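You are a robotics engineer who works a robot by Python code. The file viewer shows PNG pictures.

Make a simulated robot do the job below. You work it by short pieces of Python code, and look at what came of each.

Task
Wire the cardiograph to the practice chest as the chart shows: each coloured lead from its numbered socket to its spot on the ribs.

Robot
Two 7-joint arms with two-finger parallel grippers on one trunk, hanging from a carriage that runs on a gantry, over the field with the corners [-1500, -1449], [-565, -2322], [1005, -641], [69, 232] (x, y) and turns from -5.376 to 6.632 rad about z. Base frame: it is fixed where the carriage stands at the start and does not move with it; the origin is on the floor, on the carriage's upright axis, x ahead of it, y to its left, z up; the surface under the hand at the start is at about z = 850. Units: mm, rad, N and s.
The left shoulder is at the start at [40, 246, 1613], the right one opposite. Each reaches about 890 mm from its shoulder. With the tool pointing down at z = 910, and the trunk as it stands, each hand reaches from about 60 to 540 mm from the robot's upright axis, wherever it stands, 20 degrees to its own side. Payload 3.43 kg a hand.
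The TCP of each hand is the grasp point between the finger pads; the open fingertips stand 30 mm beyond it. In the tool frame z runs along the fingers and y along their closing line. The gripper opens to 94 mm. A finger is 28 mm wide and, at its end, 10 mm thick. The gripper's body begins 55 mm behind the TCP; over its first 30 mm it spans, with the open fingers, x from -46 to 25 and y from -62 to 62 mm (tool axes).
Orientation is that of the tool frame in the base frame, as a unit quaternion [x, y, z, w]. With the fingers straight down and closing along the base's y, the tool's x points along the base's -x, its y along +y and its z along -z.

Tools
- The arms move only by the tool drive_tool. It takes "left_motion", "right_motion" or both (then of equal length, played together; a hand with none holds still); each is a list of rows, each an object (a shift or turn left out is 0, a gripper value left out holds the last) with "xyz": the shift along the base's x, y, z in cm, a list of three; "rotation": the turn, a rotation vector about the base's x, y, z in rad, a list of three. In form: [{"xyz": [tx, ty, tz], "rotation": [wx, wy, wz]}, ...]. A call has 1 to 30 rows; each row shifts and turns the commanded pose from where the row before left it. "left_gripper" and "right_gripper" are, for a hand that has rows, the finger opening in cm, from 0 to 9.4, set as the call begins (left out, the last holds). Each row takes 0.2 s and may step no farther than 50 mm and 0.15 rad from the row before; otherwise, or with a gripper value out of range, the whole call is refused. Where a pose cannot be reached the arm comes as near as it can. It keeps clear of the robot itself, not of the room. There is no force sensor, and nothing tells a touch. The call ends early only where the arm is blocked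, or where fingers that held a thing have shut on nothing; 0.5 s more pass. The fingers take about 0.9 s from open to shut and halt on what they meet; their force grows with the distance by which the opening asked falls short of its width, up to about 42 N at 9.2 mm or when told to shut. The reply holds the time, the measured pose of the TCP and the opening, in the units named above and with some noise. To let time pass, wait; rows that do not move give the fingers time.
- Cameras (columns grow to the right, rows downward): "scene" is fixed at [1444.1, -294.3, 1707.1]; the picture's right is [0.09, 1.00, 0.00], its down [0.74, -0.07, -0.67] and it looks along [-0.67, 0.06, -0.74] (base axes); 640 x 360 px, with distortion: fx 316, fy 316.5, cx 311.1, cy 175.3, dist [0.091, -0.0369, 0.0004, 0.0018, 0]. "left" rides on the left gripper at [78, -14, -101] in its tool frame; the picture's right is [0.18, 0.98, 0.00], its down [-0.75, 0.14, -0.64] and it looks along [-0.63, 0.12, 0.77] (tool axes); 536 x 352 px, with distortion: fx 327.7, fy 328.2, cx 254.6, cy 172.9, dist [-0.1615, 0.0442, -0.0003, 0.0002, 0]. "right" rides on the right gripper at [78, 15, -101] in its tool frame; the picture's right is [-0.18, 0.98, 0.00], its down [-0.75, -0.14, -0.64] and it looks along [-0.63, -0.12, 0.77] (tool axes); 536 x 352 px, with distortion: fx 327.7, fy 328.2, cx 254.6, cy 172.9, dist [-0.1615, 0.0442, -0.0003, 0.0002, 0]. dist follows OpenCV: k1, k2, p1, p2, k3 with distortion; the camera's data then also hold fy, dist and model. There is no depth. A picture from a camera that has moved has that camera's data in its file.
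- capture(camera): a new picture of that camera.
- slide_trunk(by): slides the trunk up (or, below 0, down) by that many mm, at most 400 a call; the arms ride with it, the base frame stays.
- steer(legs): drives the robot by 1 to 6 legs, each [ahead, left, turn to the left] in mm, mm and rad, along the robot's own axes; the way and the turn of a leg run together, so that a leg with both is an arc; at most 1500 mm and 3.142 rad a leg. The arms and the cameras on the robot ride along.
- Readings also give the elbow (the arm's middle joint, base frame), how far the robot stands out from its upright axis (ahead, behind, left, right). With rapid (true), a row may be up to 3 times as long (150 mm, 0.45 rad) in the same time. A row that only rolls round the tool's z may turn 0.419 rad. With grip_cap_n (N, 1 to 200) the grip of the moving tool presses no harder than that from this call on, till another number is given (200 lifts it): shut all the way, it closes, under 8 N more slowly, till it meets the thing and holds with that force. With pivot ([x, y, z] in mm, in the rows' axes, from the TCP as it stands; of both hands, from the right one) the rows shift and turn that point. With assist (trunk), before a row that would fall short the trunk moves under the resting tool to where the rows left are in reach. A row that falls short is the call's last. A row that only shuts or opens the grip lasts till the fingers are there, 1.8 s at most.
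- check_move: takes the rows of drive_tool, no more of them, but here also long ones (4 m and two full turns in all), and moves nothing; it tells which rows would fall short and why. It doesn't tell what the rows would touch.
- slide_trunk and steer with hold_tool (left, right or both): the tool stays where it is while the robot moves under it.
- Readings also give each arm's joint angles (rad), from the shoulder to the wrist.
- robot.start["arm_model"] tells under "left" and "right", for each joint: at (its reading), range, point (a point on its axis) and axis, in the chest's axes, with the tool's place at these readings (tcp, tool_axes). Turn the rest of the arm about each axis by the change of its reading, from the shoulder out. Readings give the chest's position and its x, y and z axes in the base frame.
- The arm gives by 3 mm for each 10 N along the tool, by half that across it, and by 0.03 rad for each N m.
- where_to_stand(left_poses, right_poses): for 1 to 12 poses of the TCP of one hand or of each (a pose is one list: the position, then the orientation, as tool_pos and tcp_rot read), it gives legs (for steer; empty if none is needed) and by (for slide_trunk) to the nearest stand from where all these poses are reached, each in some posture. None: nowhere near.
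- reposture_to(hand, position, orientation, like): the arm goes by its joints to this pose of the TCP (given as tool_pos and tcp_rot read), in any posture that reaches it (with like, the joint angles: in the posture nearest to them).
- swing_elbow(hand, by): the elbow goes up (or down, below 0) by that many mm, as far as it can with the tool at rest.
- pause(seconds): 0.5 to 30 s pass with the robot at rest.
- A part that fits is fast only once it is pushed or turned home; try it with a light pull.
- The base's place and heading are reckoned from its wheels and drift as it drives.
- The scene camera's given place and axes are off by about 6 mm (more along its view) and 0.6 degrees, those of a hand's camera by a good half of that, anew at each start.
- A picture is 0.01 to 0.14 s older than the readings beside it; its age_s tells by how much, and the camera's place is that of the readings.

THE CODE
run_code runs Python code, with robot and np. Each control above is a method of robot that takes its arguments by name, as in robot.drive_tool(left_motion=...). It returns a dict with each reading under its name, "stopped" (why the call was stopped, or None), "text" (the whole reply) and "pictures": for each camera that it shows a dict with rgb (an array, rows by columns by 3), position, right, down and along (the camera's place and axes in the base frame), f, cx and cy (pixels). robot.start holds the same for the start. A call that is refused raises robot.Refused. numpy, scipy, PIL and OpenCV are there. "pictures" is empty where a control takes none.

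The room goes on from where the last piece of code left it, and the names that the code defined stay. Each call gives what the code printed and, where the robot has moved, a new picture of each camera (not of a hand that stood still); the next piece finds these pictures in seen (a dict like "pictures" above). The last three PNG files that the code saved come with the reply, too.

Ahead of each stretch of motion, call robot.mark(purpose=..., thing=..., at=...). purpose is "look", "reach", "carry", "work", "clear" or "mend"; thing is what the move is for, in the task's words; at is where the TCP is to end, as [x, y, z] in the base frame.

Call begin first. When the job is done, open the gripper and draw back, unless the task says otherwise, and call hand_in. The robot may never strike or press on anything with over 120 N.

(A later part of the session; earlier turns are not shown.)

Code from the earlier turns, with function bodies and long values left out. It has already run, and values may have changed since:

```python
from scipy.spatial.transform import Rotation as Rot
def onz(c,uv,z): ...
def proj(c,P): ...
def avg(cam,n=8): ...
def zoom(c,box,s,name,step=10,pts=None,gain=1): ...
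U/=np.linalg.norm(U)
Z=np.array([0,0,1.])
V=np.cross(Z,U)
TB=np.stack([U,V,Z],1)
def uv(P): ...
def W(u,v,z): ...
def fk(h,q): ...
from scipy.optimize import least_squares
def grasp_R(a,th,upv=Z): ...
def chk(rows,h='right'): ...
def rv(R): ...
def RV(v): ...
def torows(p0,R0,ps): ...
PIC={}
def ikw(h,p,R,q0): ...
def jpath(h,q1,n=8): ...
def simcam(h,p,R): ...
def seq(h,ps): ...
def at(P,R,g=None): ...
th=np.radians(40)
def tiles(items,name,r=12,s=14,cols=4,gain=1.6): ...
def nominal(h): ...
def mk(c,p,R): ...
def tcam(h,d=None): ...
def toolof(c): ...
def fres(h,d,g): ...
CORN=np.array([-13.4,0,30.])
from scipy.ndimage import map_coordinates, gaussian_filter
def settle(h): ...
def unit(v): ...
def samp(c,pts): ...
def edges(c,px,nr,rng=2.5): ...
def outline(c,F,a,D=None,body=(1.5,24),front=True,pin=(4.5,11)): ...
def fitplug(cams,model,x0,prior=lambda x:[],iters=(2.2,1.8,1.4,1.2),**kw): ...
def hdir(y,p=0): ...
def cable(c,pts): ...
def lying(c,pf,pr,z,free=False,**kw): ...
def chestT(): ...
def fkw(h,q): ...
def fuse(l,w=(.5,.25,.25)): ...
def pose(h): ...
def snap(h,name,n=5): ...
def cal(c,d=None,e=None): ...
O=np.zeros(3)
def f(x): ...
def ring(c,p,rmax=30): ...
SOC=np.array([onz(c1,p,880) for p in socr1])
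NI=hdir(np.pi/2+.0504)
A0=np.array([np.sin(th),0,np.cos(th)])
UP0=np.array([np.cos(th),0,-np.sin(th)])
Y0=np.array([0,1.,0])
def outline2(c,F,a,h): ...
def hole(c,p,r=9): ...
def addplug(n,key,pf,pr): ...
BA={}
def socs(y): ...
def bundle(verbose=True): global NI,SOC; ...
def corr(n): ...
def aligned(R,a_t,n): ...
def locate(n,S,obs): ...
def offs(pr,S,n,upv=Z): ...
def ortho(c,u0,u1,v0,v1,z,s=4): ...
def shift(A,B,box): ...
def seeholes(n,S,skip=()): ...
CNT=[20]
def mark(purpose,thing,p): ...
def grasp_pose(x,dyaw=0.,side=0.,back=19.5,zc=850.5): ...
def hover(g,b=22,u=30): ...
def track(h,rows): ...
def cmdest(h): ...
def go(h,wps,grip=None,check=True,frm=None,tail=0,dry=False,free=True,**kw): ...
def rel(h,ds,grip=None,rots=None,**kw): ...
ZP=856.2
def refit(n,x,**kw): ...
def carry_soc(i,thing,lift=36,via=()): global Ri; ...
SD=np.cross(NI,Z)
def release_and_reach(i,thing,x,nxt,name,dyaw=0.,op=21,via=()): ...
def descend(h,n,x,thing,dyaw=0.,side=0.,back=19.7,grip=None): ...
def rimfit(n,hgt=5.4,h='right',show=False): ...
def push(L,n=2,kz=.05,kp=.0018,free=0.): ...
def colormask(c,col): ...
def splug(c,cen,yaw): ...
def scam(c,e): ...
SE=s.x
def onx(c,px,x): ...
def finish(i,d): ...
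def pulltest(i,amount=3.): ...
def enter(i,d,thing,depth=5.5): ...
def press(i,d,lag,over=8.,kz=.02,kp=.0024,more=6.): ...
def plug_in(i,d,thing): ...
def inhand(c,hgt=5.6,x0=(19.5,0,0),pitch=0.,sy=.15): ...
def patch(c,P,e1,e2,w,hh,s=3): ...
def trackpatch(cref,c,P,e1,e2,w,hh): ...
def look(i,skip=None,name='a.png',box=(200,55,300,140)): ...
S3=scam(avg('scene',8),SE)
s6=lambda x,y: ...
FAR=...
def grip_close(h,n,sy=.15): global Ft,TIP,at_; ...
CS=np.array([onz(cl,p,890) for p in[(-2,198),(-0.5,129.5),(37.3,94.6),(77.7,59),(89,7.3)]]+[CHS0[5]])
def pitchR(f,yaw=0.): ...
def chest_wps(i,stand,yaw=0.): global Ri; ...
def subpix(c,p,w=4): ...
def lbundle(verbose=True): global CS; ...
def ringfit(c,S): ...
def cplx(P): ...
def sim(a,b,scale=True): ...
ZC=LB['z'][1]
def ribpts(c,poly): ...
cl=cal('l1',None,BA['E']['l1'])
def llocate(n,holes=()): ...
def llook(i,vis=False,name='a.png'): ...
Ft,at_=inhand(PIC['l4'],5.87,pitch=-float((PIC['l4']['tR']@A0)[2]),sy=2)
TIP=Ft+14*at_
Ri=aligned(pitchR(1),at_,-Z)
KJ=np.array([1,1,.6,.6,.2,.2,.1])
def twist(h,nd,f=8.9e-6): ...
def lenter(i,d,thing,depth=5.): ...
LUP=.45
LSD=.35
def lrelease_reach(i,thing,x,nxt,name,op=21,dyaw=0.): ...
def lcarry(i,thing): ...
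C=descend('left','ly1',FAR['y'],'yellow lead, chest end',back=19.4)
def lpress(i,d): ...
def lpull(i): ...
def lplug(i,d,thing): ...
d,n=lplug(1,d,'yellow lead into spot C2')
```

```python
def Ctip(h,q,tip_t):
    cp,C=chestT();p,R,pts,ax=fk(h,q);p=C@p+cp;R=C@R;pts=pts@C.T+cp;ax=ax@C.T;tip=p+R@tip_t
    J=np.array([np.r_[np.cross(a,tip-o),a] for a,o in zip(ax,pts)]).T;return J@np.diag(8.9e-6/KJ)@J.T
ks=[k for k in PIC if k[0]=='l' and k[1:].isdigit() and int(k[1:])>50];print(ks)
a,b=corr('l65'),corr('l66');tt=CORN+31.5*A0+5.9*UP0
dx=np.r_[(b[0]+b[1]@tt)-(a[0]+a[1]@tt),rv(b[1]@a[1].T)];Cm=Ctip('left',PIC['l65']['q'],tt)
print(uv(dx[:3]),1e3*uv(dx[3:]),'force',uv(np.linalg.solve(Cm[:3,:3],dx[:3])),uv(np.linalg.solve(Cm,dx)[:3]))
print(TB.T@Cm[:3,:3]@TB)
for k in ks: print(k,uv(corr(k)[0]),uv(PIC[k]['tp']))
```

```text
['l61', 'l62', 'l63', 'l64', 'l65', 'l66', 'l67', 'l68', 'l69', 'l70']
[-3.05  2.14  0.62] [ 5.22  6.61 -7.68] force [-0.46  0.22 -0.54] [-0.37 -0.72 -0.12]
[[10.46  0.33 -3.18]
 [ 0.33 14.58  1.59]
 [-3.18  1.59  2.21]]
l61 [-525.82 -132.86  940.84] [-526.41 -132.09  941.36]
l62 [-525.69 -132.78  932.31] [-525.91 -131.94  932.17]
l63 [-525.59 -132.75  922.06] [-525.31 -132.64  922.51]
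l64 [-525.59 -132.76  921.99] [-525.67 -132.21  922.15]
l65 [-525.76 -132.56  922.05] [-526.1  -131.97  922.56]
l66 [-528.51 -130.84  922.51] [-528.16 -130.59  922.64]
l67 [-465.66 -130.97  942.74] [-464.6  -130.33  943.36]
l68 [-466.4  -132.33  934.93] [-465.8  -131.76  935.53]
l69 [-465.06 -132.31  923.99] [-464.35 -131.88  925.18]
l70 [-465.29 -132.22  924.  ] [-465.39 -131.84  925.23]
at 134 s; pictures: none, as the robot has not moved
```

```python
rows_=[]
for k,c in PIC.items():
    if not(k in BA['E'] and k[0]=='r' and k[1:].isdigit() and int(k[1:])>20): continue
    cc=cal(k,None,BA['E'][k]);i=int(np.argmin(np.abs((SOC-c['tp'])@SD)))
    for j in ([i] if c['w']>15 else [])+[i+1]:
        if j>5: continue
        ts=np.arange(22,30,.05);o=[]
        for s_ in(-5.,5.):
            v=samp(cc,proj(cc,[SOC[j]-t*NI+s_*SD for t in ts]));g=np.linalg.norm(v[16:]-v[:-16],axis=1);w=np.clip(g-.7*g.max(),0,None);o.append((w*ts[8:-8]).sum()/w.sum())
        ts2=np.arange(-2,16,.05);v=np.mean([samp(cc,proj(cc,[SOC[j]+t*Z+s_*SD for t in ts2])).min(1) for s_ in(-1,0,1)],0);g=np.gradient(gaussian_filter(v,6));m=(ts2>1)&(ts2<8.5)
        rows_.append((j+1,j-i,k,round(float((SOC[j]-cc['position'])@NI)),np.round(o,2),round(ts2[m][g[m].argmax()],2),round(ts2[ts2>8.5][g[ts2>8.5].argmin()],2)))
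for r_ in sorted(rows_,key=lambda r:(r[1],r[0],r[3])): print(*r_)
```

```text
1 0 r60 63 [25.22 25.5 ] 7.05 11.65
2 0 r54 64 [25.11 24.78] 6.55 11.3
3 0 r49 61 [25.4  24.91] 6.9 11.45
4 0 r42 53 [24.97 25.72] 6.55 11.15
5 0 r32 62 [25.44 26.09] 5.6 11.25
6 0 r23 62 [25.38 25.74] 6.0 11.2
2 1 r58 59 [25.04 25.89] 7.1 11.85
2 1 r59 61 [24.8  25.82] 7.0 11.7
2 1 r60 63 [24.96 25.72] 7.2 11.5
2 1 r57 69 [25.45 25.94] 7.05 11.55
2 1 r56 72 [26.24 25.78] 6.8 11.35
2 1 r55 80 [25.7  25.65] 6.45 11.25
3 1 r52 60 [25.68 25.3 ] 6.5 11.25
3 1 r53 61 [25.85 24.89] 6.5 11.3
3 1 r54 64 [25.56 24.91] 6.75 11.4
3 1 r51 70 [25.82 25.3 ] 6.65 11.2
3 1 r50 80 [26.13 25.69] 6.35 10.95
4 1 r46 57 [25.3  25.17] 6.45 11.5
4 1 r47 57 [26.02 25.39] 6.35 11.25
4 1 r48 58 [25.87 25.84] 6.4 11.3
4 1 r49 61 [26.3  25.35] 6.3 11.25
4 1 r45 68 [26.42 25.29] 6.35 11.25
4 1 r44 71 [26.53 25.5 ] 6.4 11.05
4 1 r43 80 [26.76 26.06] 6.3 10.9
5 1 r40 50 [25.67 25.45] 5.4 11.35
5 1 r39 51 [25.84 25.6 ] 5.55 11.4
5 1 r41 51 [25.84 25.62] 5.3 11.35
5 1 r42 53 [25.72 25.7 ] 5.45 10.9
5 1 r38 54 [25.87 25.65] 5.3 10.85
5 1 r37 56 [25.92 25.86] 5.2 11.05
5 1 r35 62 [26.   25.67] 5.35 11.05
5 1 r36 65 [26.31 25.86] 5.4 10.85
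5 1 r34 72 [26.51 25.96] 5.55 10.9
5 1 r33 81 [26.88 25.86] 5.5 10.9
6 1 r30 59 [25.73 25.59] 6.0 11.45
6 1 r29 60 [25.58 25.65] 5.95 11.2
6 1 r28 61 [25.74 25.97] 5.85 11.2
6 1 r31 61 [25.69 25.9 ] 5.85 11.2
6 1 r32 62 [26.15 25.93] 5.85 11.1
6 1 r27 64 [26.25 25.92] 5.8 10.85
6 1 r26 70 [26.63 25.74] 5.7 10.95
6 1 r25 74 [26.67 25.98] 5.85 10.75
6 1 r24 81 [26.91 26.  ] 5.85 10.85
at 134 s; pictures: none, as the robot has not moved
```

```python
rel('left',[1.2*U+.4*Z]);d,n1=llook(1)
def springback(n1,n2):
    a,b=corr(n1),corr(n2);dx=np.r_[(b[0]+b[1]@TIP)-(a[0]+a[1]@TIP),rv(b[1]@a[1].T)];Cm=Ctip('left',PIC[n1]['q'],TIP)
    print('spring-back',uv(dx[:3]),1e3*uv(dx[3:]),'force',uv(np.linalg.solve(Cm[:3,:3],dx[:3])))
if -d[2]>14:
    S4=scam(avg('scene',6),SE);print(shift(S3,S4,(340,146,356,160)))
    lrelease_reach(1,'yellow lead in spot C2',FAR['g'],'green lead, chest end','lg1',op=19)
    springback(n1,'l%d'%CNT[0])
```

```text
left asked [ 1.2 -0.   0.4] moved [ 0.68 -0.3  -0.41] turn [-0.65 -3.8  -0.19] lag [ 0.09 -0.08 -1.01] w 9.8
ribs 195 rms 0.18 holes [] [] corr [-0.67 -0.01 -0.73] [ 1.65 -0.76 -3.33]
tip: side 0.19 along 14.49 up 0.72; axis side 0.004 up 0.006
(array([-0.27, -0.19], dtype=float32), 0.889)
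15 every row is in reach
left asked [0. 0. 0.] moved [0.57 1.46 0.88] turn [ 8.27  6.84 -0.58] lag [ 0.65  1.37 -0.13] w 19.3
ribs 174 rms 0.19 holes [] [] corr [-0.84 -0.01 -0.62] [ 0.09 -0.71 -2.61]
tip: side -1.59 along 13.33 up 0.78; axis side -0.003 up -0.000
left 15 rows; uvz [-492.55 -322.09  909.03] err [ 0.84  1.2  -1.42] rot err [-4.86 -0.8   2.32] w 19.3 q [0.18, 0.531, -1.766, 1.328, 0.096, -1.648, -0.187] elbow [-405. -302. 1308.] t 139.4
spring-back [0.06 1.78 1.16] [6.73 6.87 0.15] force [0.2  0.03 0.85]
at 139 s; pictures: scene, left, b.png, a.png, c.png
```

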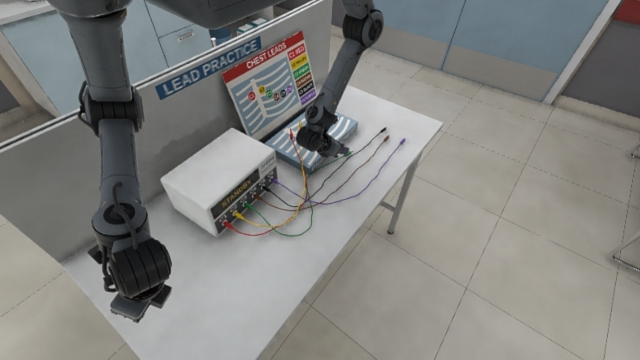

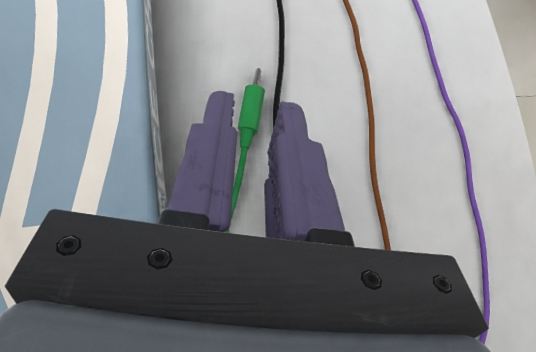

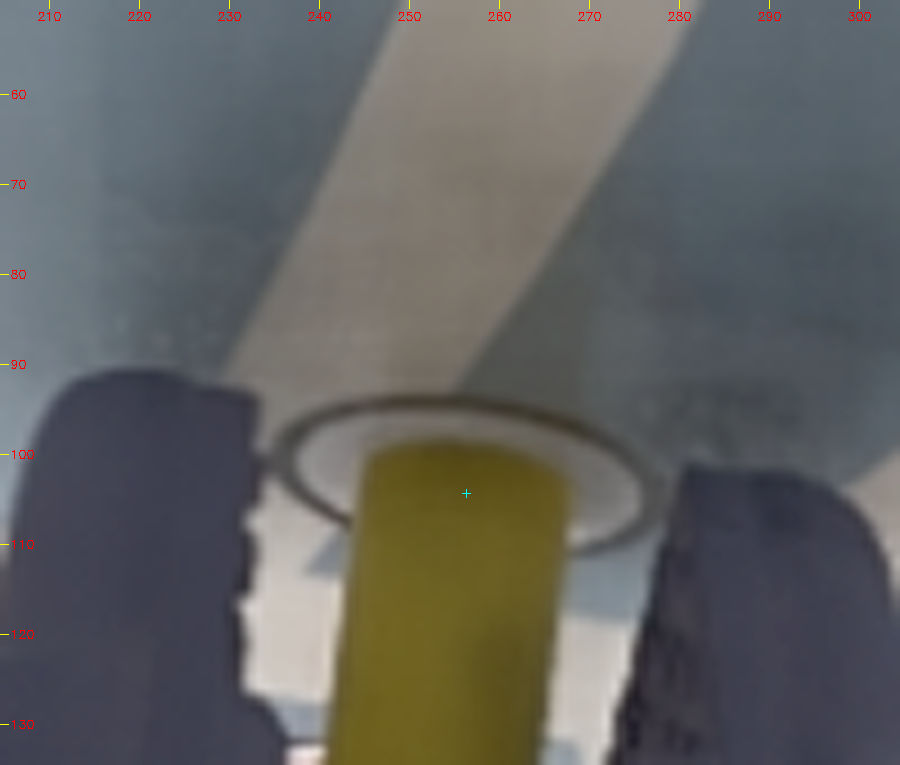

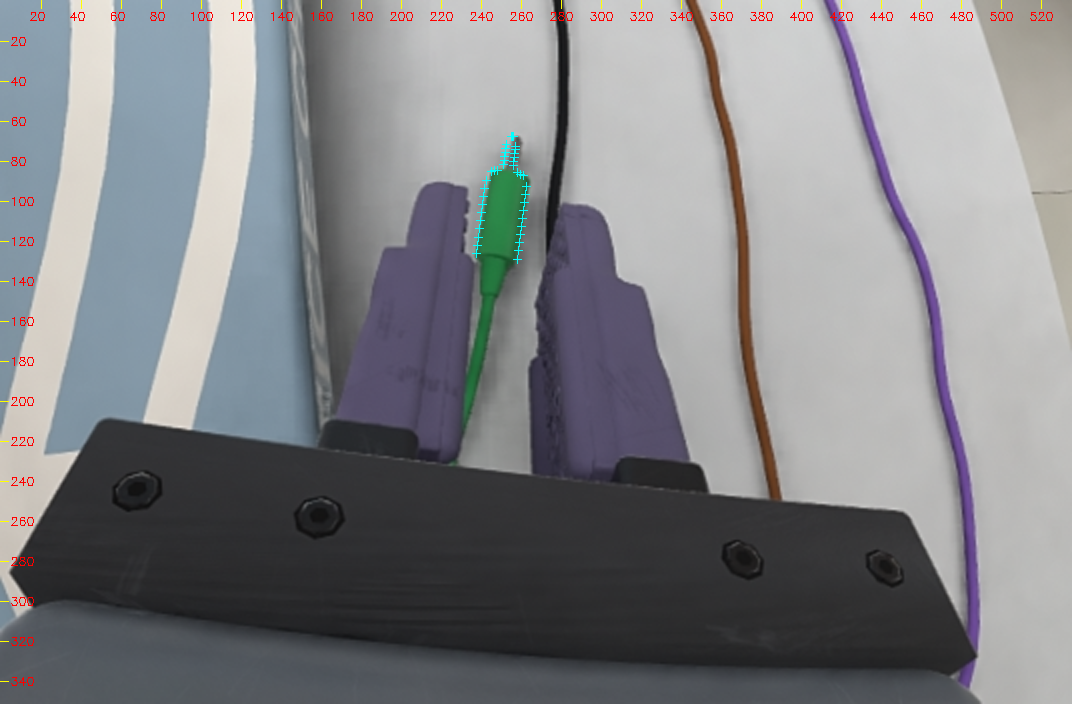

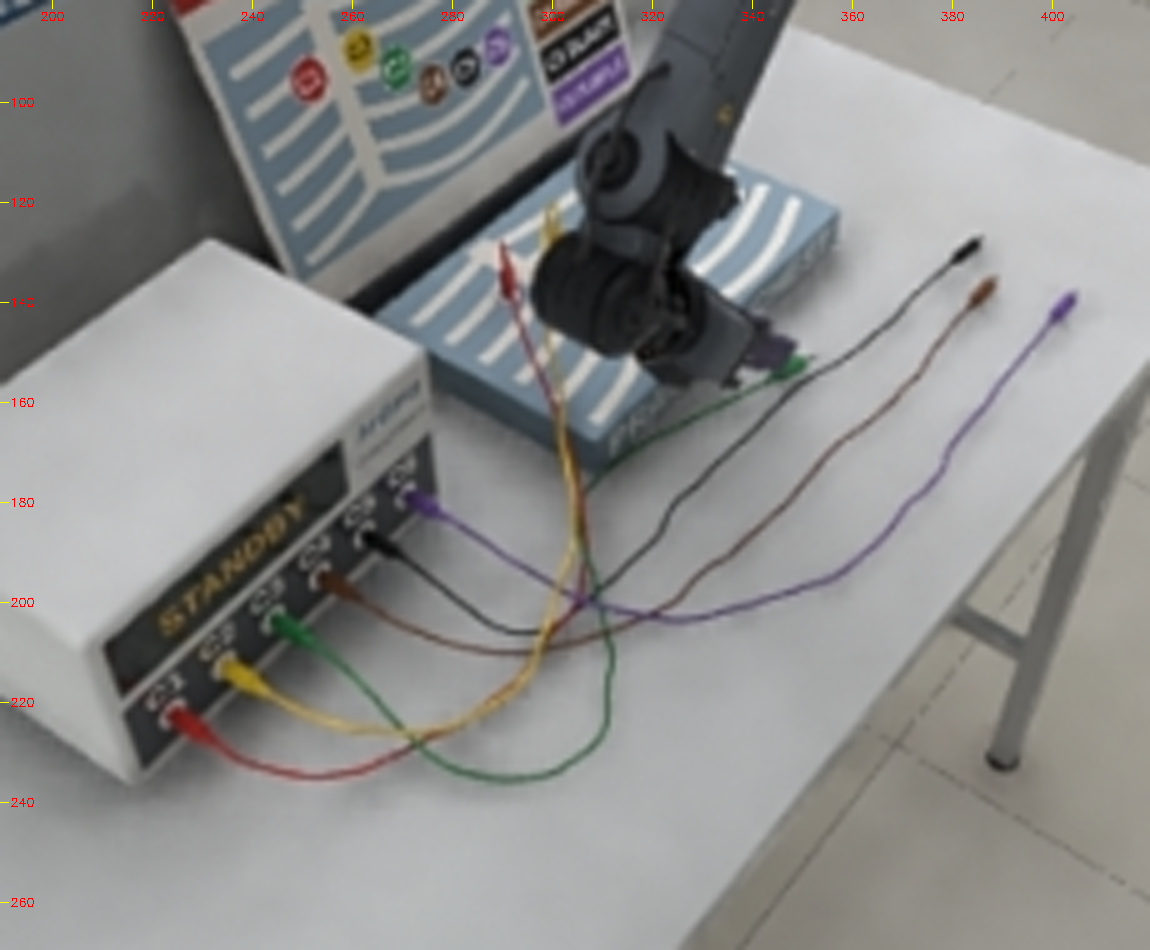

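```python
c=cal('lg1');x=refit('lg1',FAR['g']);FAR['g']=x
print('chest top edge',[uv(onz(c,p,888))[:2] for p in[(144,20),(148,80),(153,140),(159,205)]])
print('chest foot',[uv(onz(c,p,850.2))[:2] for p in[(152,20),(157,80),(162,140),(167,200)]])
print('l1',[uv(onz(cl,p,888))[:2] for p in[(187,5),(178,80),(170,150)]],'l2',[uv(onz(cal('l2'),p,850.2))[:2] for p in[(105,20),(88,110),(73,205)]])
a=hdir(x[2]);s_=np.cross(Z,a);G=W(x[0],x[1],851.8)-19*a;print(uv(G))
for du in(0,5,10,20):
    ts=np.arange(-25,-9,.1);v=samp(c,proj(c,[G+du*a+t*s_ for t in ts])).mean(1);k=ts[v<48];print('black',du,k.min() if len(k) else None,k.max() if len(k) else None)
for du in(-10,-5,0,5,10,20):
    ts=np.arange(-25,-9,.1);v=samp(cl,proj(cl,[G+du*a+t*s_ for t in ts])).mean(1);k=ts[v<90];print('black l1',du,k.min(),k.max())
```

```text
plug [-439.22 -338.02   -0.3 ] rms 0.17
chest top edge [array([-411.55, -281.12]), array([-444.38, -281.81]), array([-473.7 , -282.41]), array([-503.  , -282.74])]
chest foot [array([-385.01, -280.56]), array([-426.45, -281.75]), array([-463.41, -282.28]), array([-497.58, -282.24])]
l1 [array([-366.02, -278.77]), array([-429.69, -280.6 ]), array([-488.47, -281.52])] l2 [array([-352.29, -279.29]), array([-412.19, -279.88]), array([-467.06, -279.53])]
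[-457.38 -332.44  851.8 ]
black 0 None None
black 5 -15.499999999999865 -14.099999999999845
black 10 -15.699999999999868 -13.299999999999834
black 20 -15.399999999999864 -12.799999999999827
black l1 -10 -21.699999999999953 -18.299999999999905
black l1 -5 -20.499999999999936 -17.099999999999888
black l1 0 -19.29999999999992 -15.89999999999987
black l1 5 -18.099999999999902 -14.799999999999855
black l1 10 -17.499999999999893 -14.299999999999848
black l1 20 -16.899999999999885 -13.599999999999838
at 139 s; pictures: none, as the robot has not moved
```

```python
def gp(yaw,side,z,back=0.): return at(W(x[0],x[1],z)-(19.0+back)*a+side*V,grasp_R(hdir(yaw),th),CORN)
pa,pb=pose('left'),cmdest('left');frm=((pa[0]+pb[0])/2,Rot.from_matrix([pa[1],pb[1]]).mean().as_matrix())
ps=[gp(-.18,0,877,15),gp(-.05,0,869,6),gp(.07,0,861,1),gp(.10,.5,855.5),gp(.13,3.5,854.3),gp(.14,6,854),gp(.14,6,850.7)]
rows=torows(*frm,ps);t=chk(rows,'left');print(t);assert 'every' in t
mark('reach','green lead, chest end',ps[-1][0])
rel('left',[10*np.array(r_['xyz']) for r_ in rows],rots=[r_['rotation'] for r_ in rows])
c=snap('left','lg2');print('corner',uv(c['tp']+c['tR']@CORN));zoom(c,(170,30,350,200),6,'a.png',10,gain=1.3)
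```

```text
every row is in reach
left asked [ 21.29  -5.83 -29.39] moved [ 21.13  -6.51 -27.54] turn [  9.5    2.59 379.63] lag [0.55 0.36 0.63] w 19.3
corner [-457.23 -326.53  851.92]
at 142 s; pictures: scene, left, a.png
```

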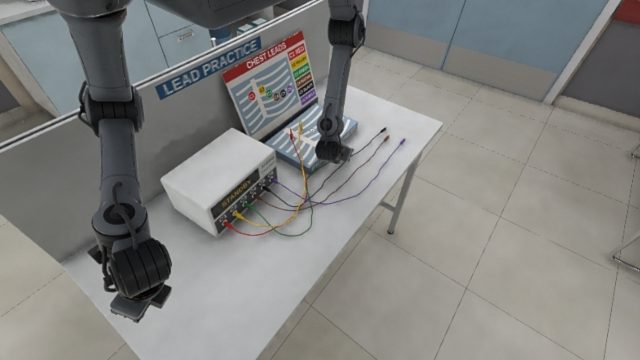

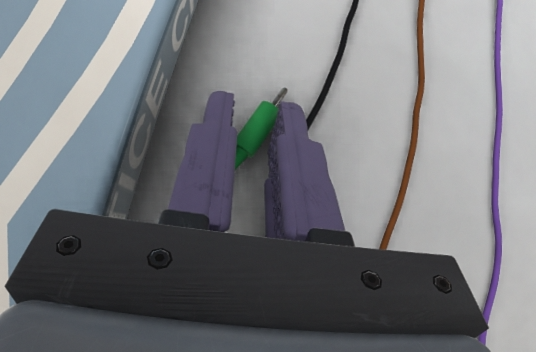

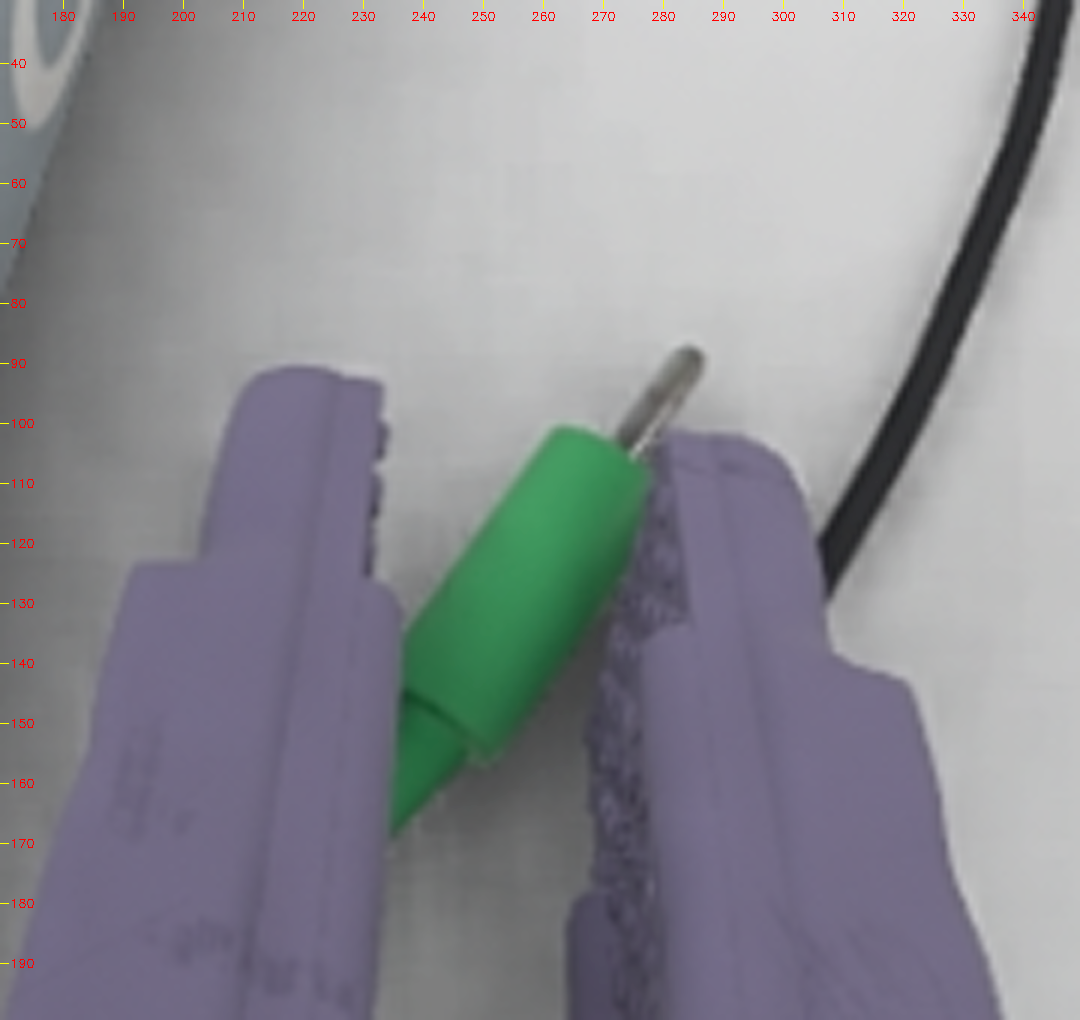

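```python
rel('left',[-1.2*Z-.5*U])
p,R=pose('left');print(uv(p+R@CORN))
grip_close('left','lg3');rimfit('lg3',(Ft-CORN)@UP0,'left');zoom(PIC['lg3'],(170,30,350,200),5,'a.png',10,gain=1.3)
```

```text
left asked [-0.5 -0.  -1.2] moved [-0.4  -0.48 -1.06] turn [ 0.27 -1.69  0.19] lag [ 0.65 -0.13  0.77] w 19.3
[-457.58 -327.01  850.89]
left asked [0. 0. 0.] moved [0.04 0.   0.01] turn [ 0.03 -0.07 -0.05] lag [ 0.69 -0.12  0.78] w 10.7
corner z 850.9
in hand [20.05 -0.38 -0.  ] rms 0.18 tip px [255.65  77.51]
lg3 fwd 20.44 y -0.56 pitch 0.150 rms 0.14
at 143 s; pictures: scene, left, b.png, a.png
```

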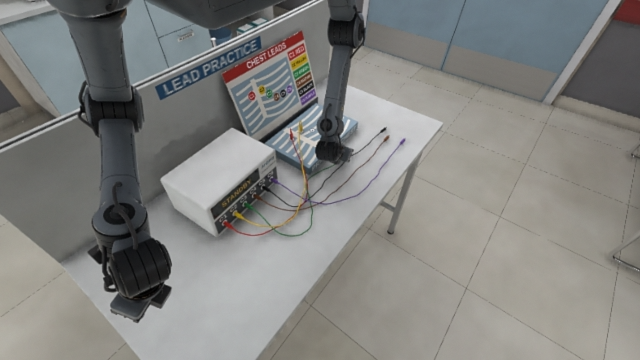

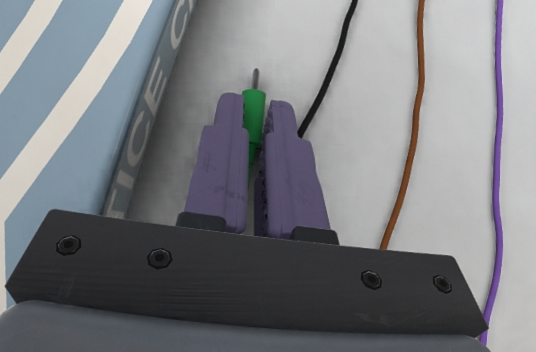

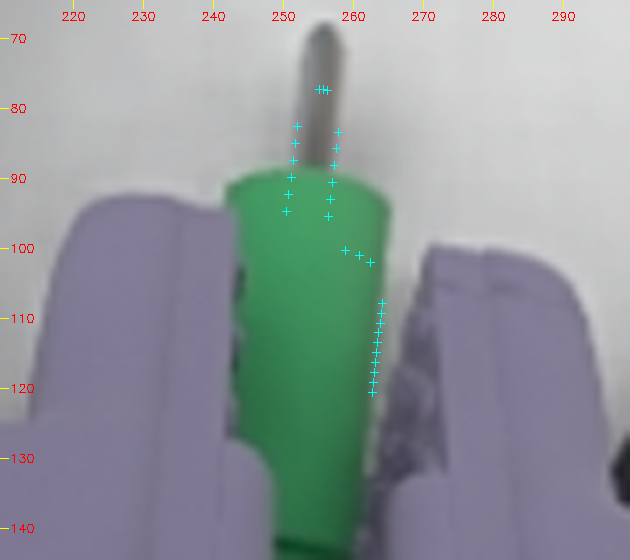

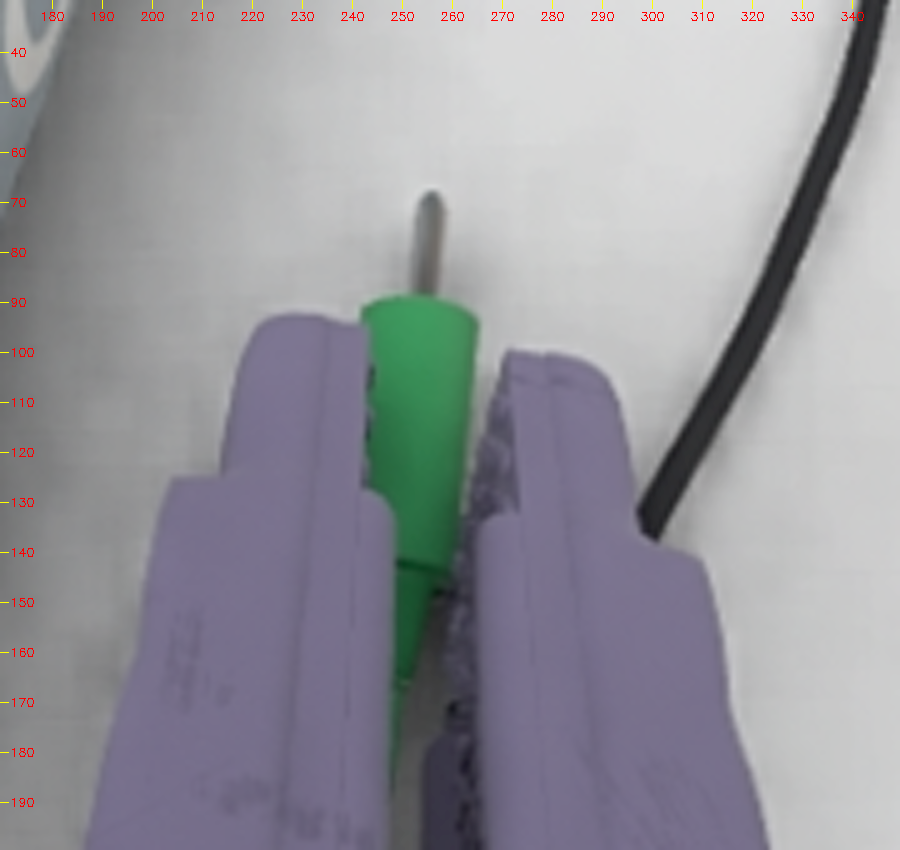

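```python
Ft,at_=inhand(PIC['lg3'],5.3,x0=(25,0,0));fw=(Ft-CORN)@A0
p,R=pose('left');ah=unit((R@A0)*[1,1,0]);mv=(fw-19.0)*ah-.3*Z
mark('mend','green lead, chest end',p+mv)
rel('left',[O,O,mv/2,mv/2],grip=14.5)
c=snap('left','lg4');zoom(c,(190,50,330,190),5,'c.png',10,gain=1.3)
grip_close('left','lg5');rimfit('lg5',(Ft-CORN)@UP0,'left');zoom(PIC['lg5'],(190,50,330,190),5,'a.png',10,gain=1.3)
```

```text
in hand [25.25 -0.51 -0.01] rms 0.19 tip px [256.44  68.08]
left asked [ 6.2   0.84 -0.3 ] moved [ 6.03  0.9  -0.44] turn [-1.76  0.54  0.38] lag [ 0.53 -0.06  0.64] w 14.5
left asked [0. 0. 0.] moved [0.48 0.58 0.09] turn [ 1.54 -0.92 -1.03] lag [1.01 0.51 0.73] w 10.4
corner z 850.56
in hand [22.59 -0.56 -0.  ] rms 0.35 tip px [255.9   72.55]
lg5 fwd 22.68 y -0.44 pitch 0.009 rms 0.10
at 145 s; pictures: scene, left, c.png, b.png, a.png
```

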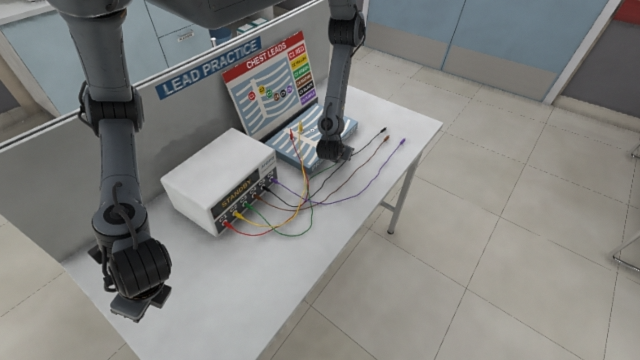

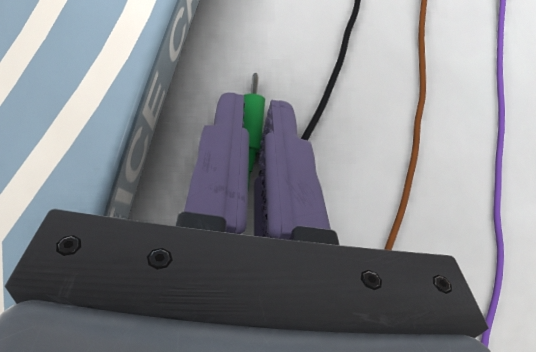

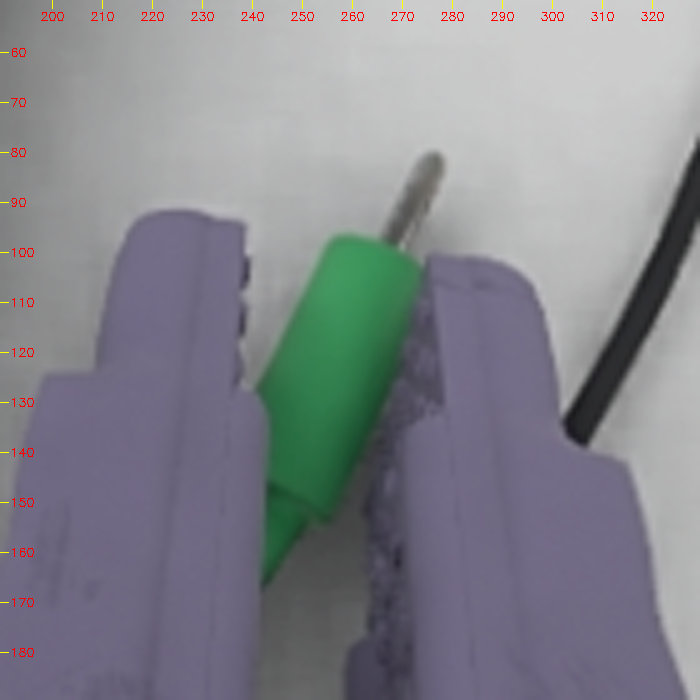

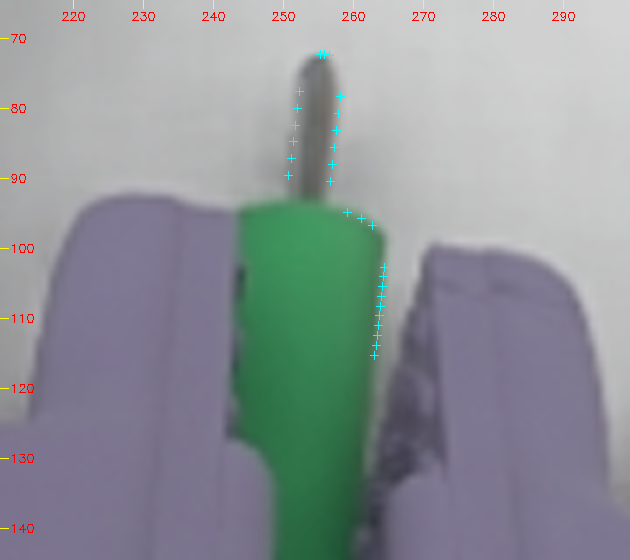

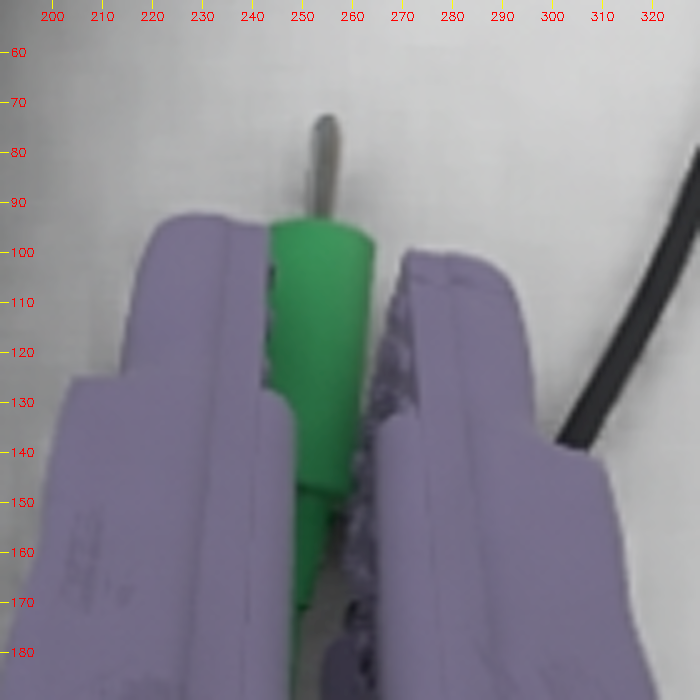

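```python
def pinfit(n,hgt,pitch=0.):
    "the plug in the hand again, with its skew free"
    global Ft,at_,TIP
    t=dict(tcam('left'),rgb=PIC[n]['rgb']);m=lambda x:(CORN+x[0]*A0+(x[1]+x[2]*x[0])*Y0+hgt*UP0,unit(A0+x[2]*Y0+pitch*UP0))
    x=np.array([(Ft-CORN)@A0,-.35,at_[1]])
    for rng in(2.2,1.8,1.4):
        p,nr=outline2(t,*m(x),'left');q,g=edges(t,p,nr,rng);w=np.clip(g/40,0,1)
        s=least_squares(lambda x:np.r_[((outline2(t,*m(x),'left')[0]-q)*nr).sum(1)*w/.25,x[2]/.02,(x[1]+.35)/.1],x,loss='soft_l1');x=s.x
    Ft,at_=m(x);TIP=Ft+14*at_;print('pinfit',x,round(x[2],3),'rms %.2f'%(np.sqrt(np.mean(s.fun**2))*.25),proj(t,TIP)[0])
pinfit('lg5',(Ft-CORN)@UP0,at_@UP0)
d,n=lcarry(2,'green lead to spot C3 on the chest')
zoom(PIC[n],(205,45,305,130),9,'b.png',10,pts=outline2(tcam('left'),Ft,at_,'left')[0],gain=1.3)
```

```text
pinfit [22.58 -0.25 -0.02] -0.016 rms 0.29 [255.52  72.5 ]
left 16 rows; uvz [-434.57 -162.31  946.42] err [-2.24  0.93  0.21] rot err [ 0.93 -3.46 -3.34] w 10.4 q [-0.621, 1.061, -0.894, 1.388, -0.185, 0.443, -0.321] elbow [-260. -165. 1450.] t 148.6
ribs 215 rms 0.17 holes [2] [0.07 0.1 ] corr [ 0.19 -0.39 -0.48] [ 0.04 -1.26 -2.38]
tip: side -1.08 along -4.62 up -1.35; axis side -0.001 up 0.005
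l73 fwd 22.71 y -0.27 pitch -0.000 rms 0.09
at 149 s; pictures: scene, left, a.png, c.png, b.png
```

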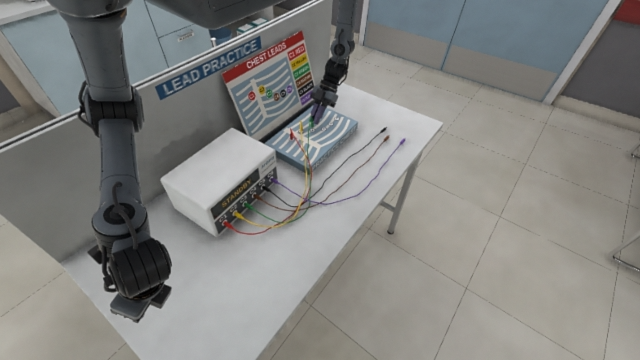

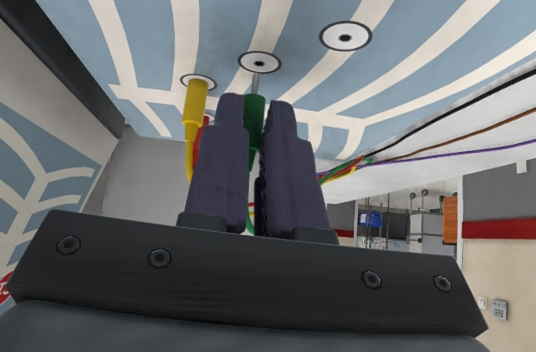

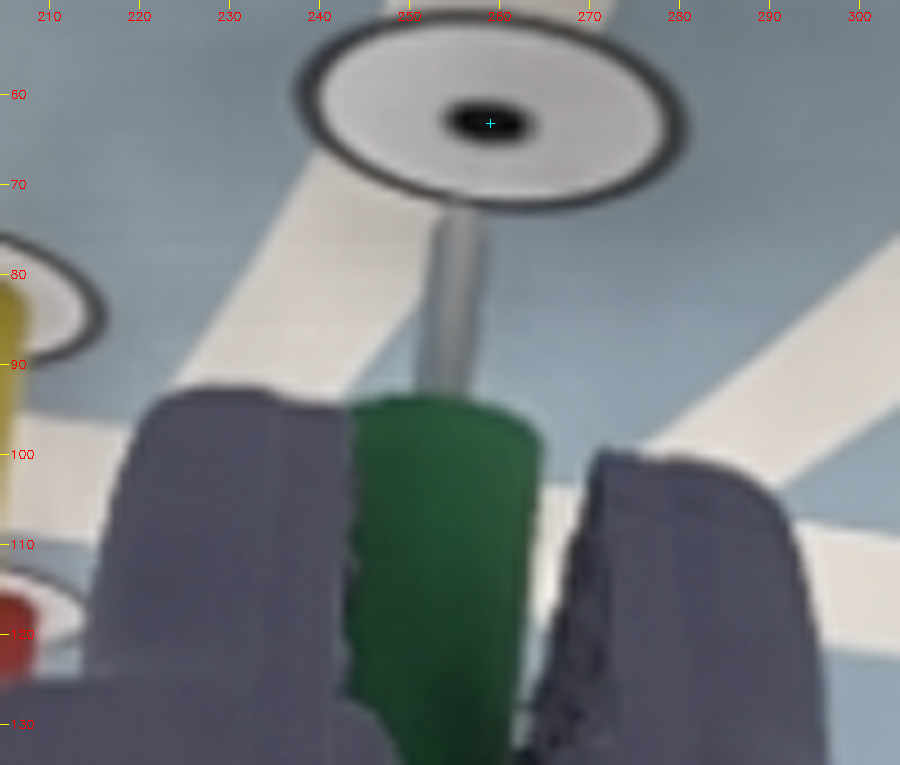

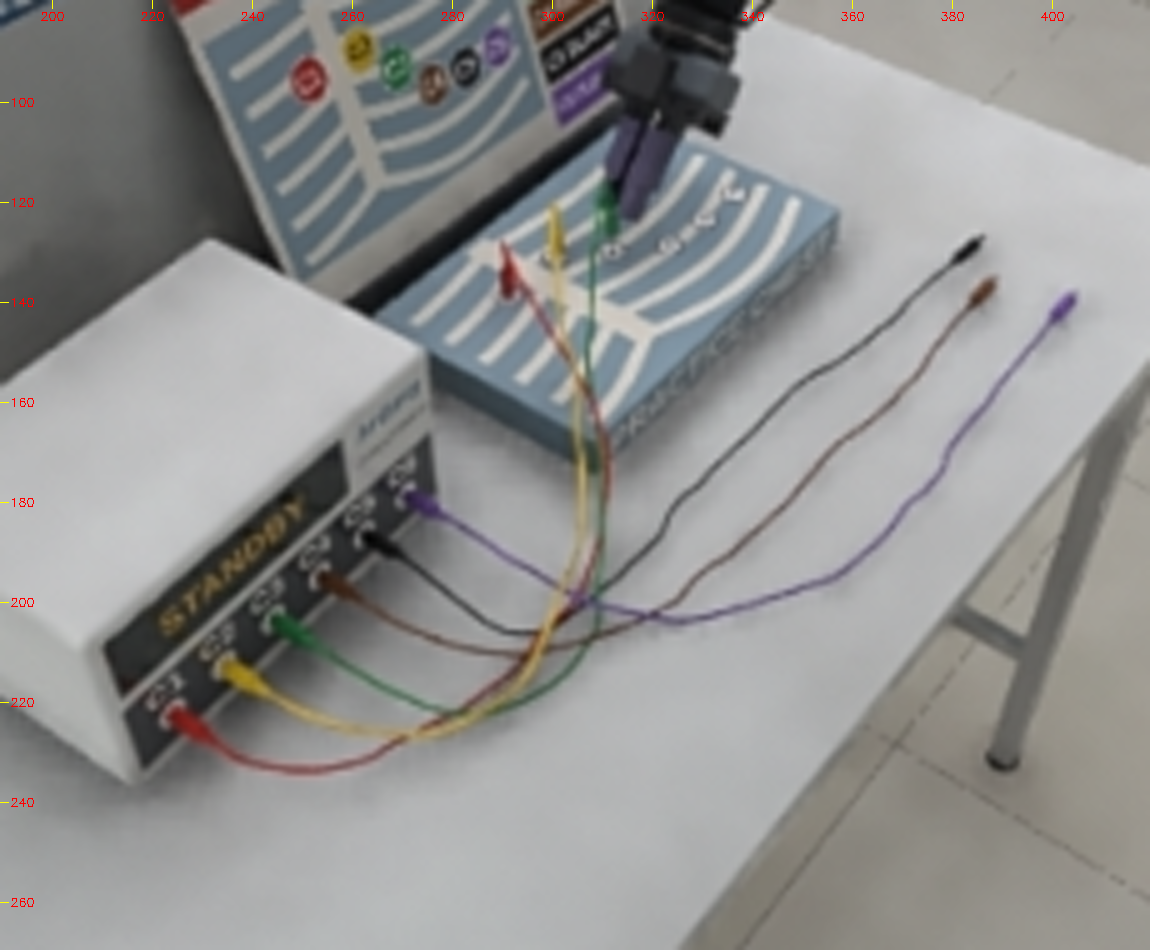

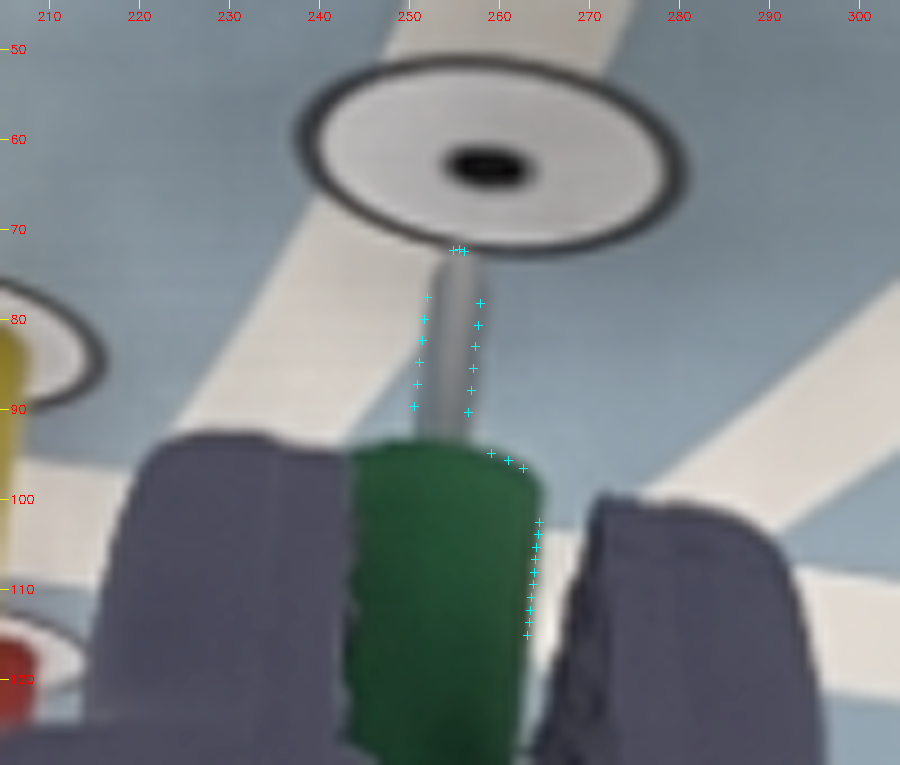

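```python
LUP=.3
d,n=lenter(2,d,'green lead into spot C3',4.)
FREE=(n,cmdest('left'))
if -d[2]>2.9:
    dp,w=twist('left',-Z);al=-d[2]
    rel('left',[-(10-al)*Z,dp*1.1,-2*Z,-1.85*Z],rots=[O,w*1.1,O,O]);d,n=llook(2);rimfit(n,(Ft-CORN)@UP0,'left')
```

```text
left asked [ 1.65 -1.08 -8.62] moved [ 2.69 -1.56 -8.64] turn [ 1.43  5.37 -0.09] lag [-0.91  0.34  0.17] w 10.4
ribs 226 rms 0.17 holes [] [] corr [-0.34  0.2  -0.17] [-0.21 -0.81 -2.69]
tip: side -0.18 along 3.57 up 0.51; axis side -0.002 up -0.001
left asked [  2.2   -0.77 -11.86] moved [ 1.63  1.14 -9.16] turn [ 2.69  8.26 -0.99] lag [-1.48  2.25  2.87] w 10.3
ribs 228 rms 0.19 holes [] [] corr [-0.56 -1.03 -0.76] [-1.52 -0.42 -2.7 ]
tip: side -0.19 along 13.11 up 1.49; axis side -0.004 up -0.010
l75 fwd 22.33 y -0.49 pitch 0.040 rms 0.19
at 151 s; pictures: scene, left, b.png, a.png
```

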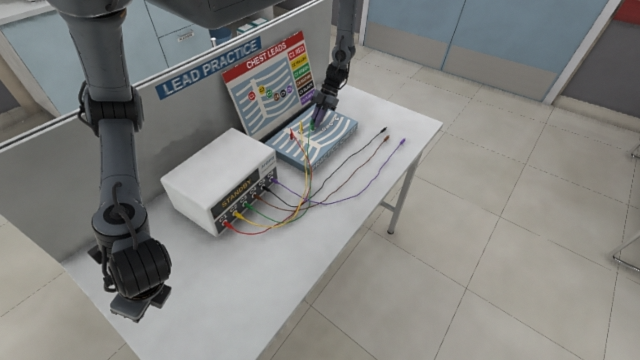

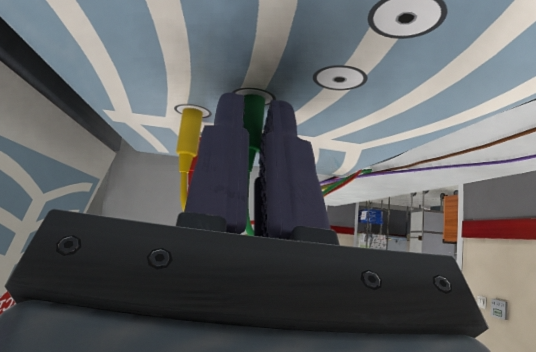

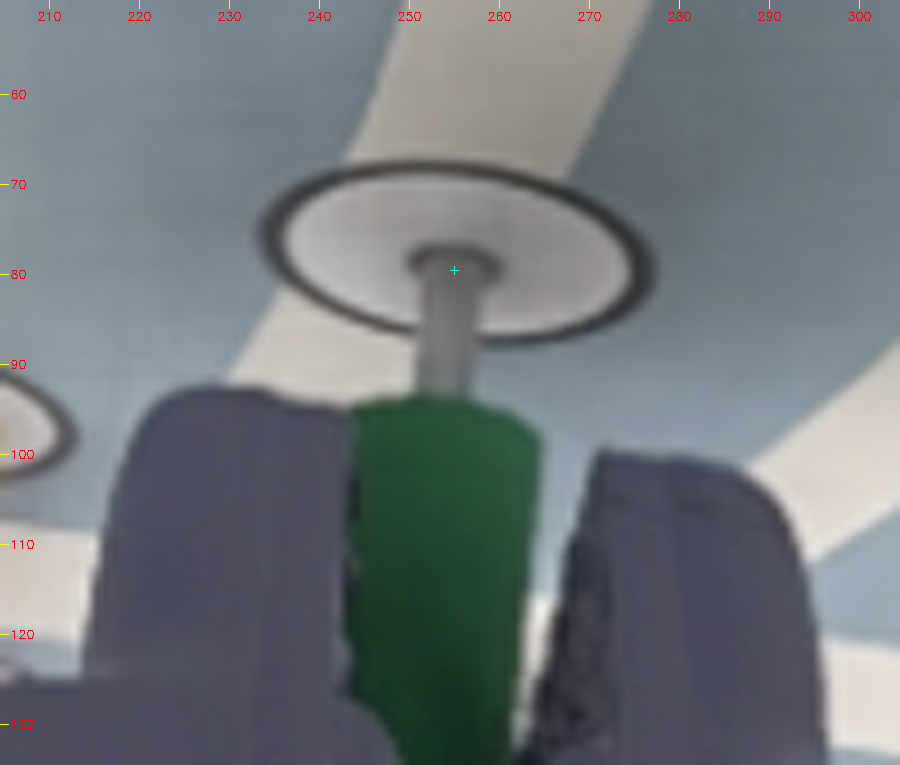

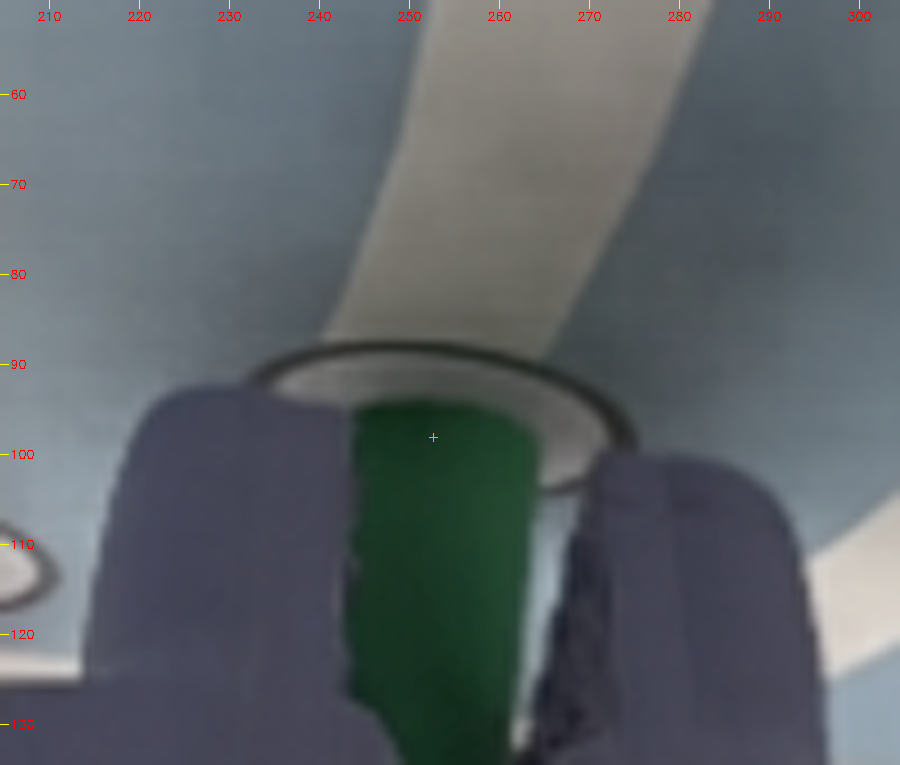

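```python
def band(n,i):
    cc=cal(n,None,BA['E'][n]);ts=np.arange(-2,16,.05);S=CS[i].copy();S[2]=ZC
    v=np.mean([samp(cc,proj(cc,[S+t*U+s_*V for t in ts])).min(1) for s_ in(-1,0,1)],0);v=gaussian_filter(v,4);g=np.gradient(v)
    m=(ts>-1)&(ts<8);m2=(ts>8)&(ts<12.5);a,b=ts[m][g[m].argmax()],ts[m2][v[m2].argmin()]
    tn=(cc['position'][2]-ZC)/((cc['position']-S)@U);print(n,'plug rim %.2f ring %.2f gap %.2f'%(a,b,(b-a-4.25)*tn));return (b-a-4.25)*tn
band('l65',0);band('l66',0);band('l71',1);band('l72',1);band('l73',1);band('l75',2)
rel('left',[-1.5*U-.9*Z],rots=[-.003*V]);d,n=llook(2);band(n,2)
```

```text
l65 plug rim 5.75 ring 10.65 gap 0.26
l66 plug rim 5.70 ring 10.65 gap 0.28
l71 plug rim 6.40 ring 10.60 gap -0.02
l72 plug rim 5.95 ring 10.65 gap 0.19
l73 plug rim 5.55 ring 10.60 gap 0.37
l75 plug rim 3.95 ring 10.35 gap 0.91
left asked [-1.5 -0.  -0.9] moved [-0.67 -1.15 -0.49] turn [-3.17 -8.93  8.54] lag [-0.66  1.1   3.28] w 10.3
ribs 223 rms 0.19 holes [] [] corr [-0.23  0.39 -0.55] [ 0.76 -0.75 -2.67]
tip: side -0.20 along 13.61 up 1.61; axis side -0.003 up -0.001
l76 plug rim 4.95 ring 10.50 gap 0.56
at 151 s; pictures: scene, a.png
```

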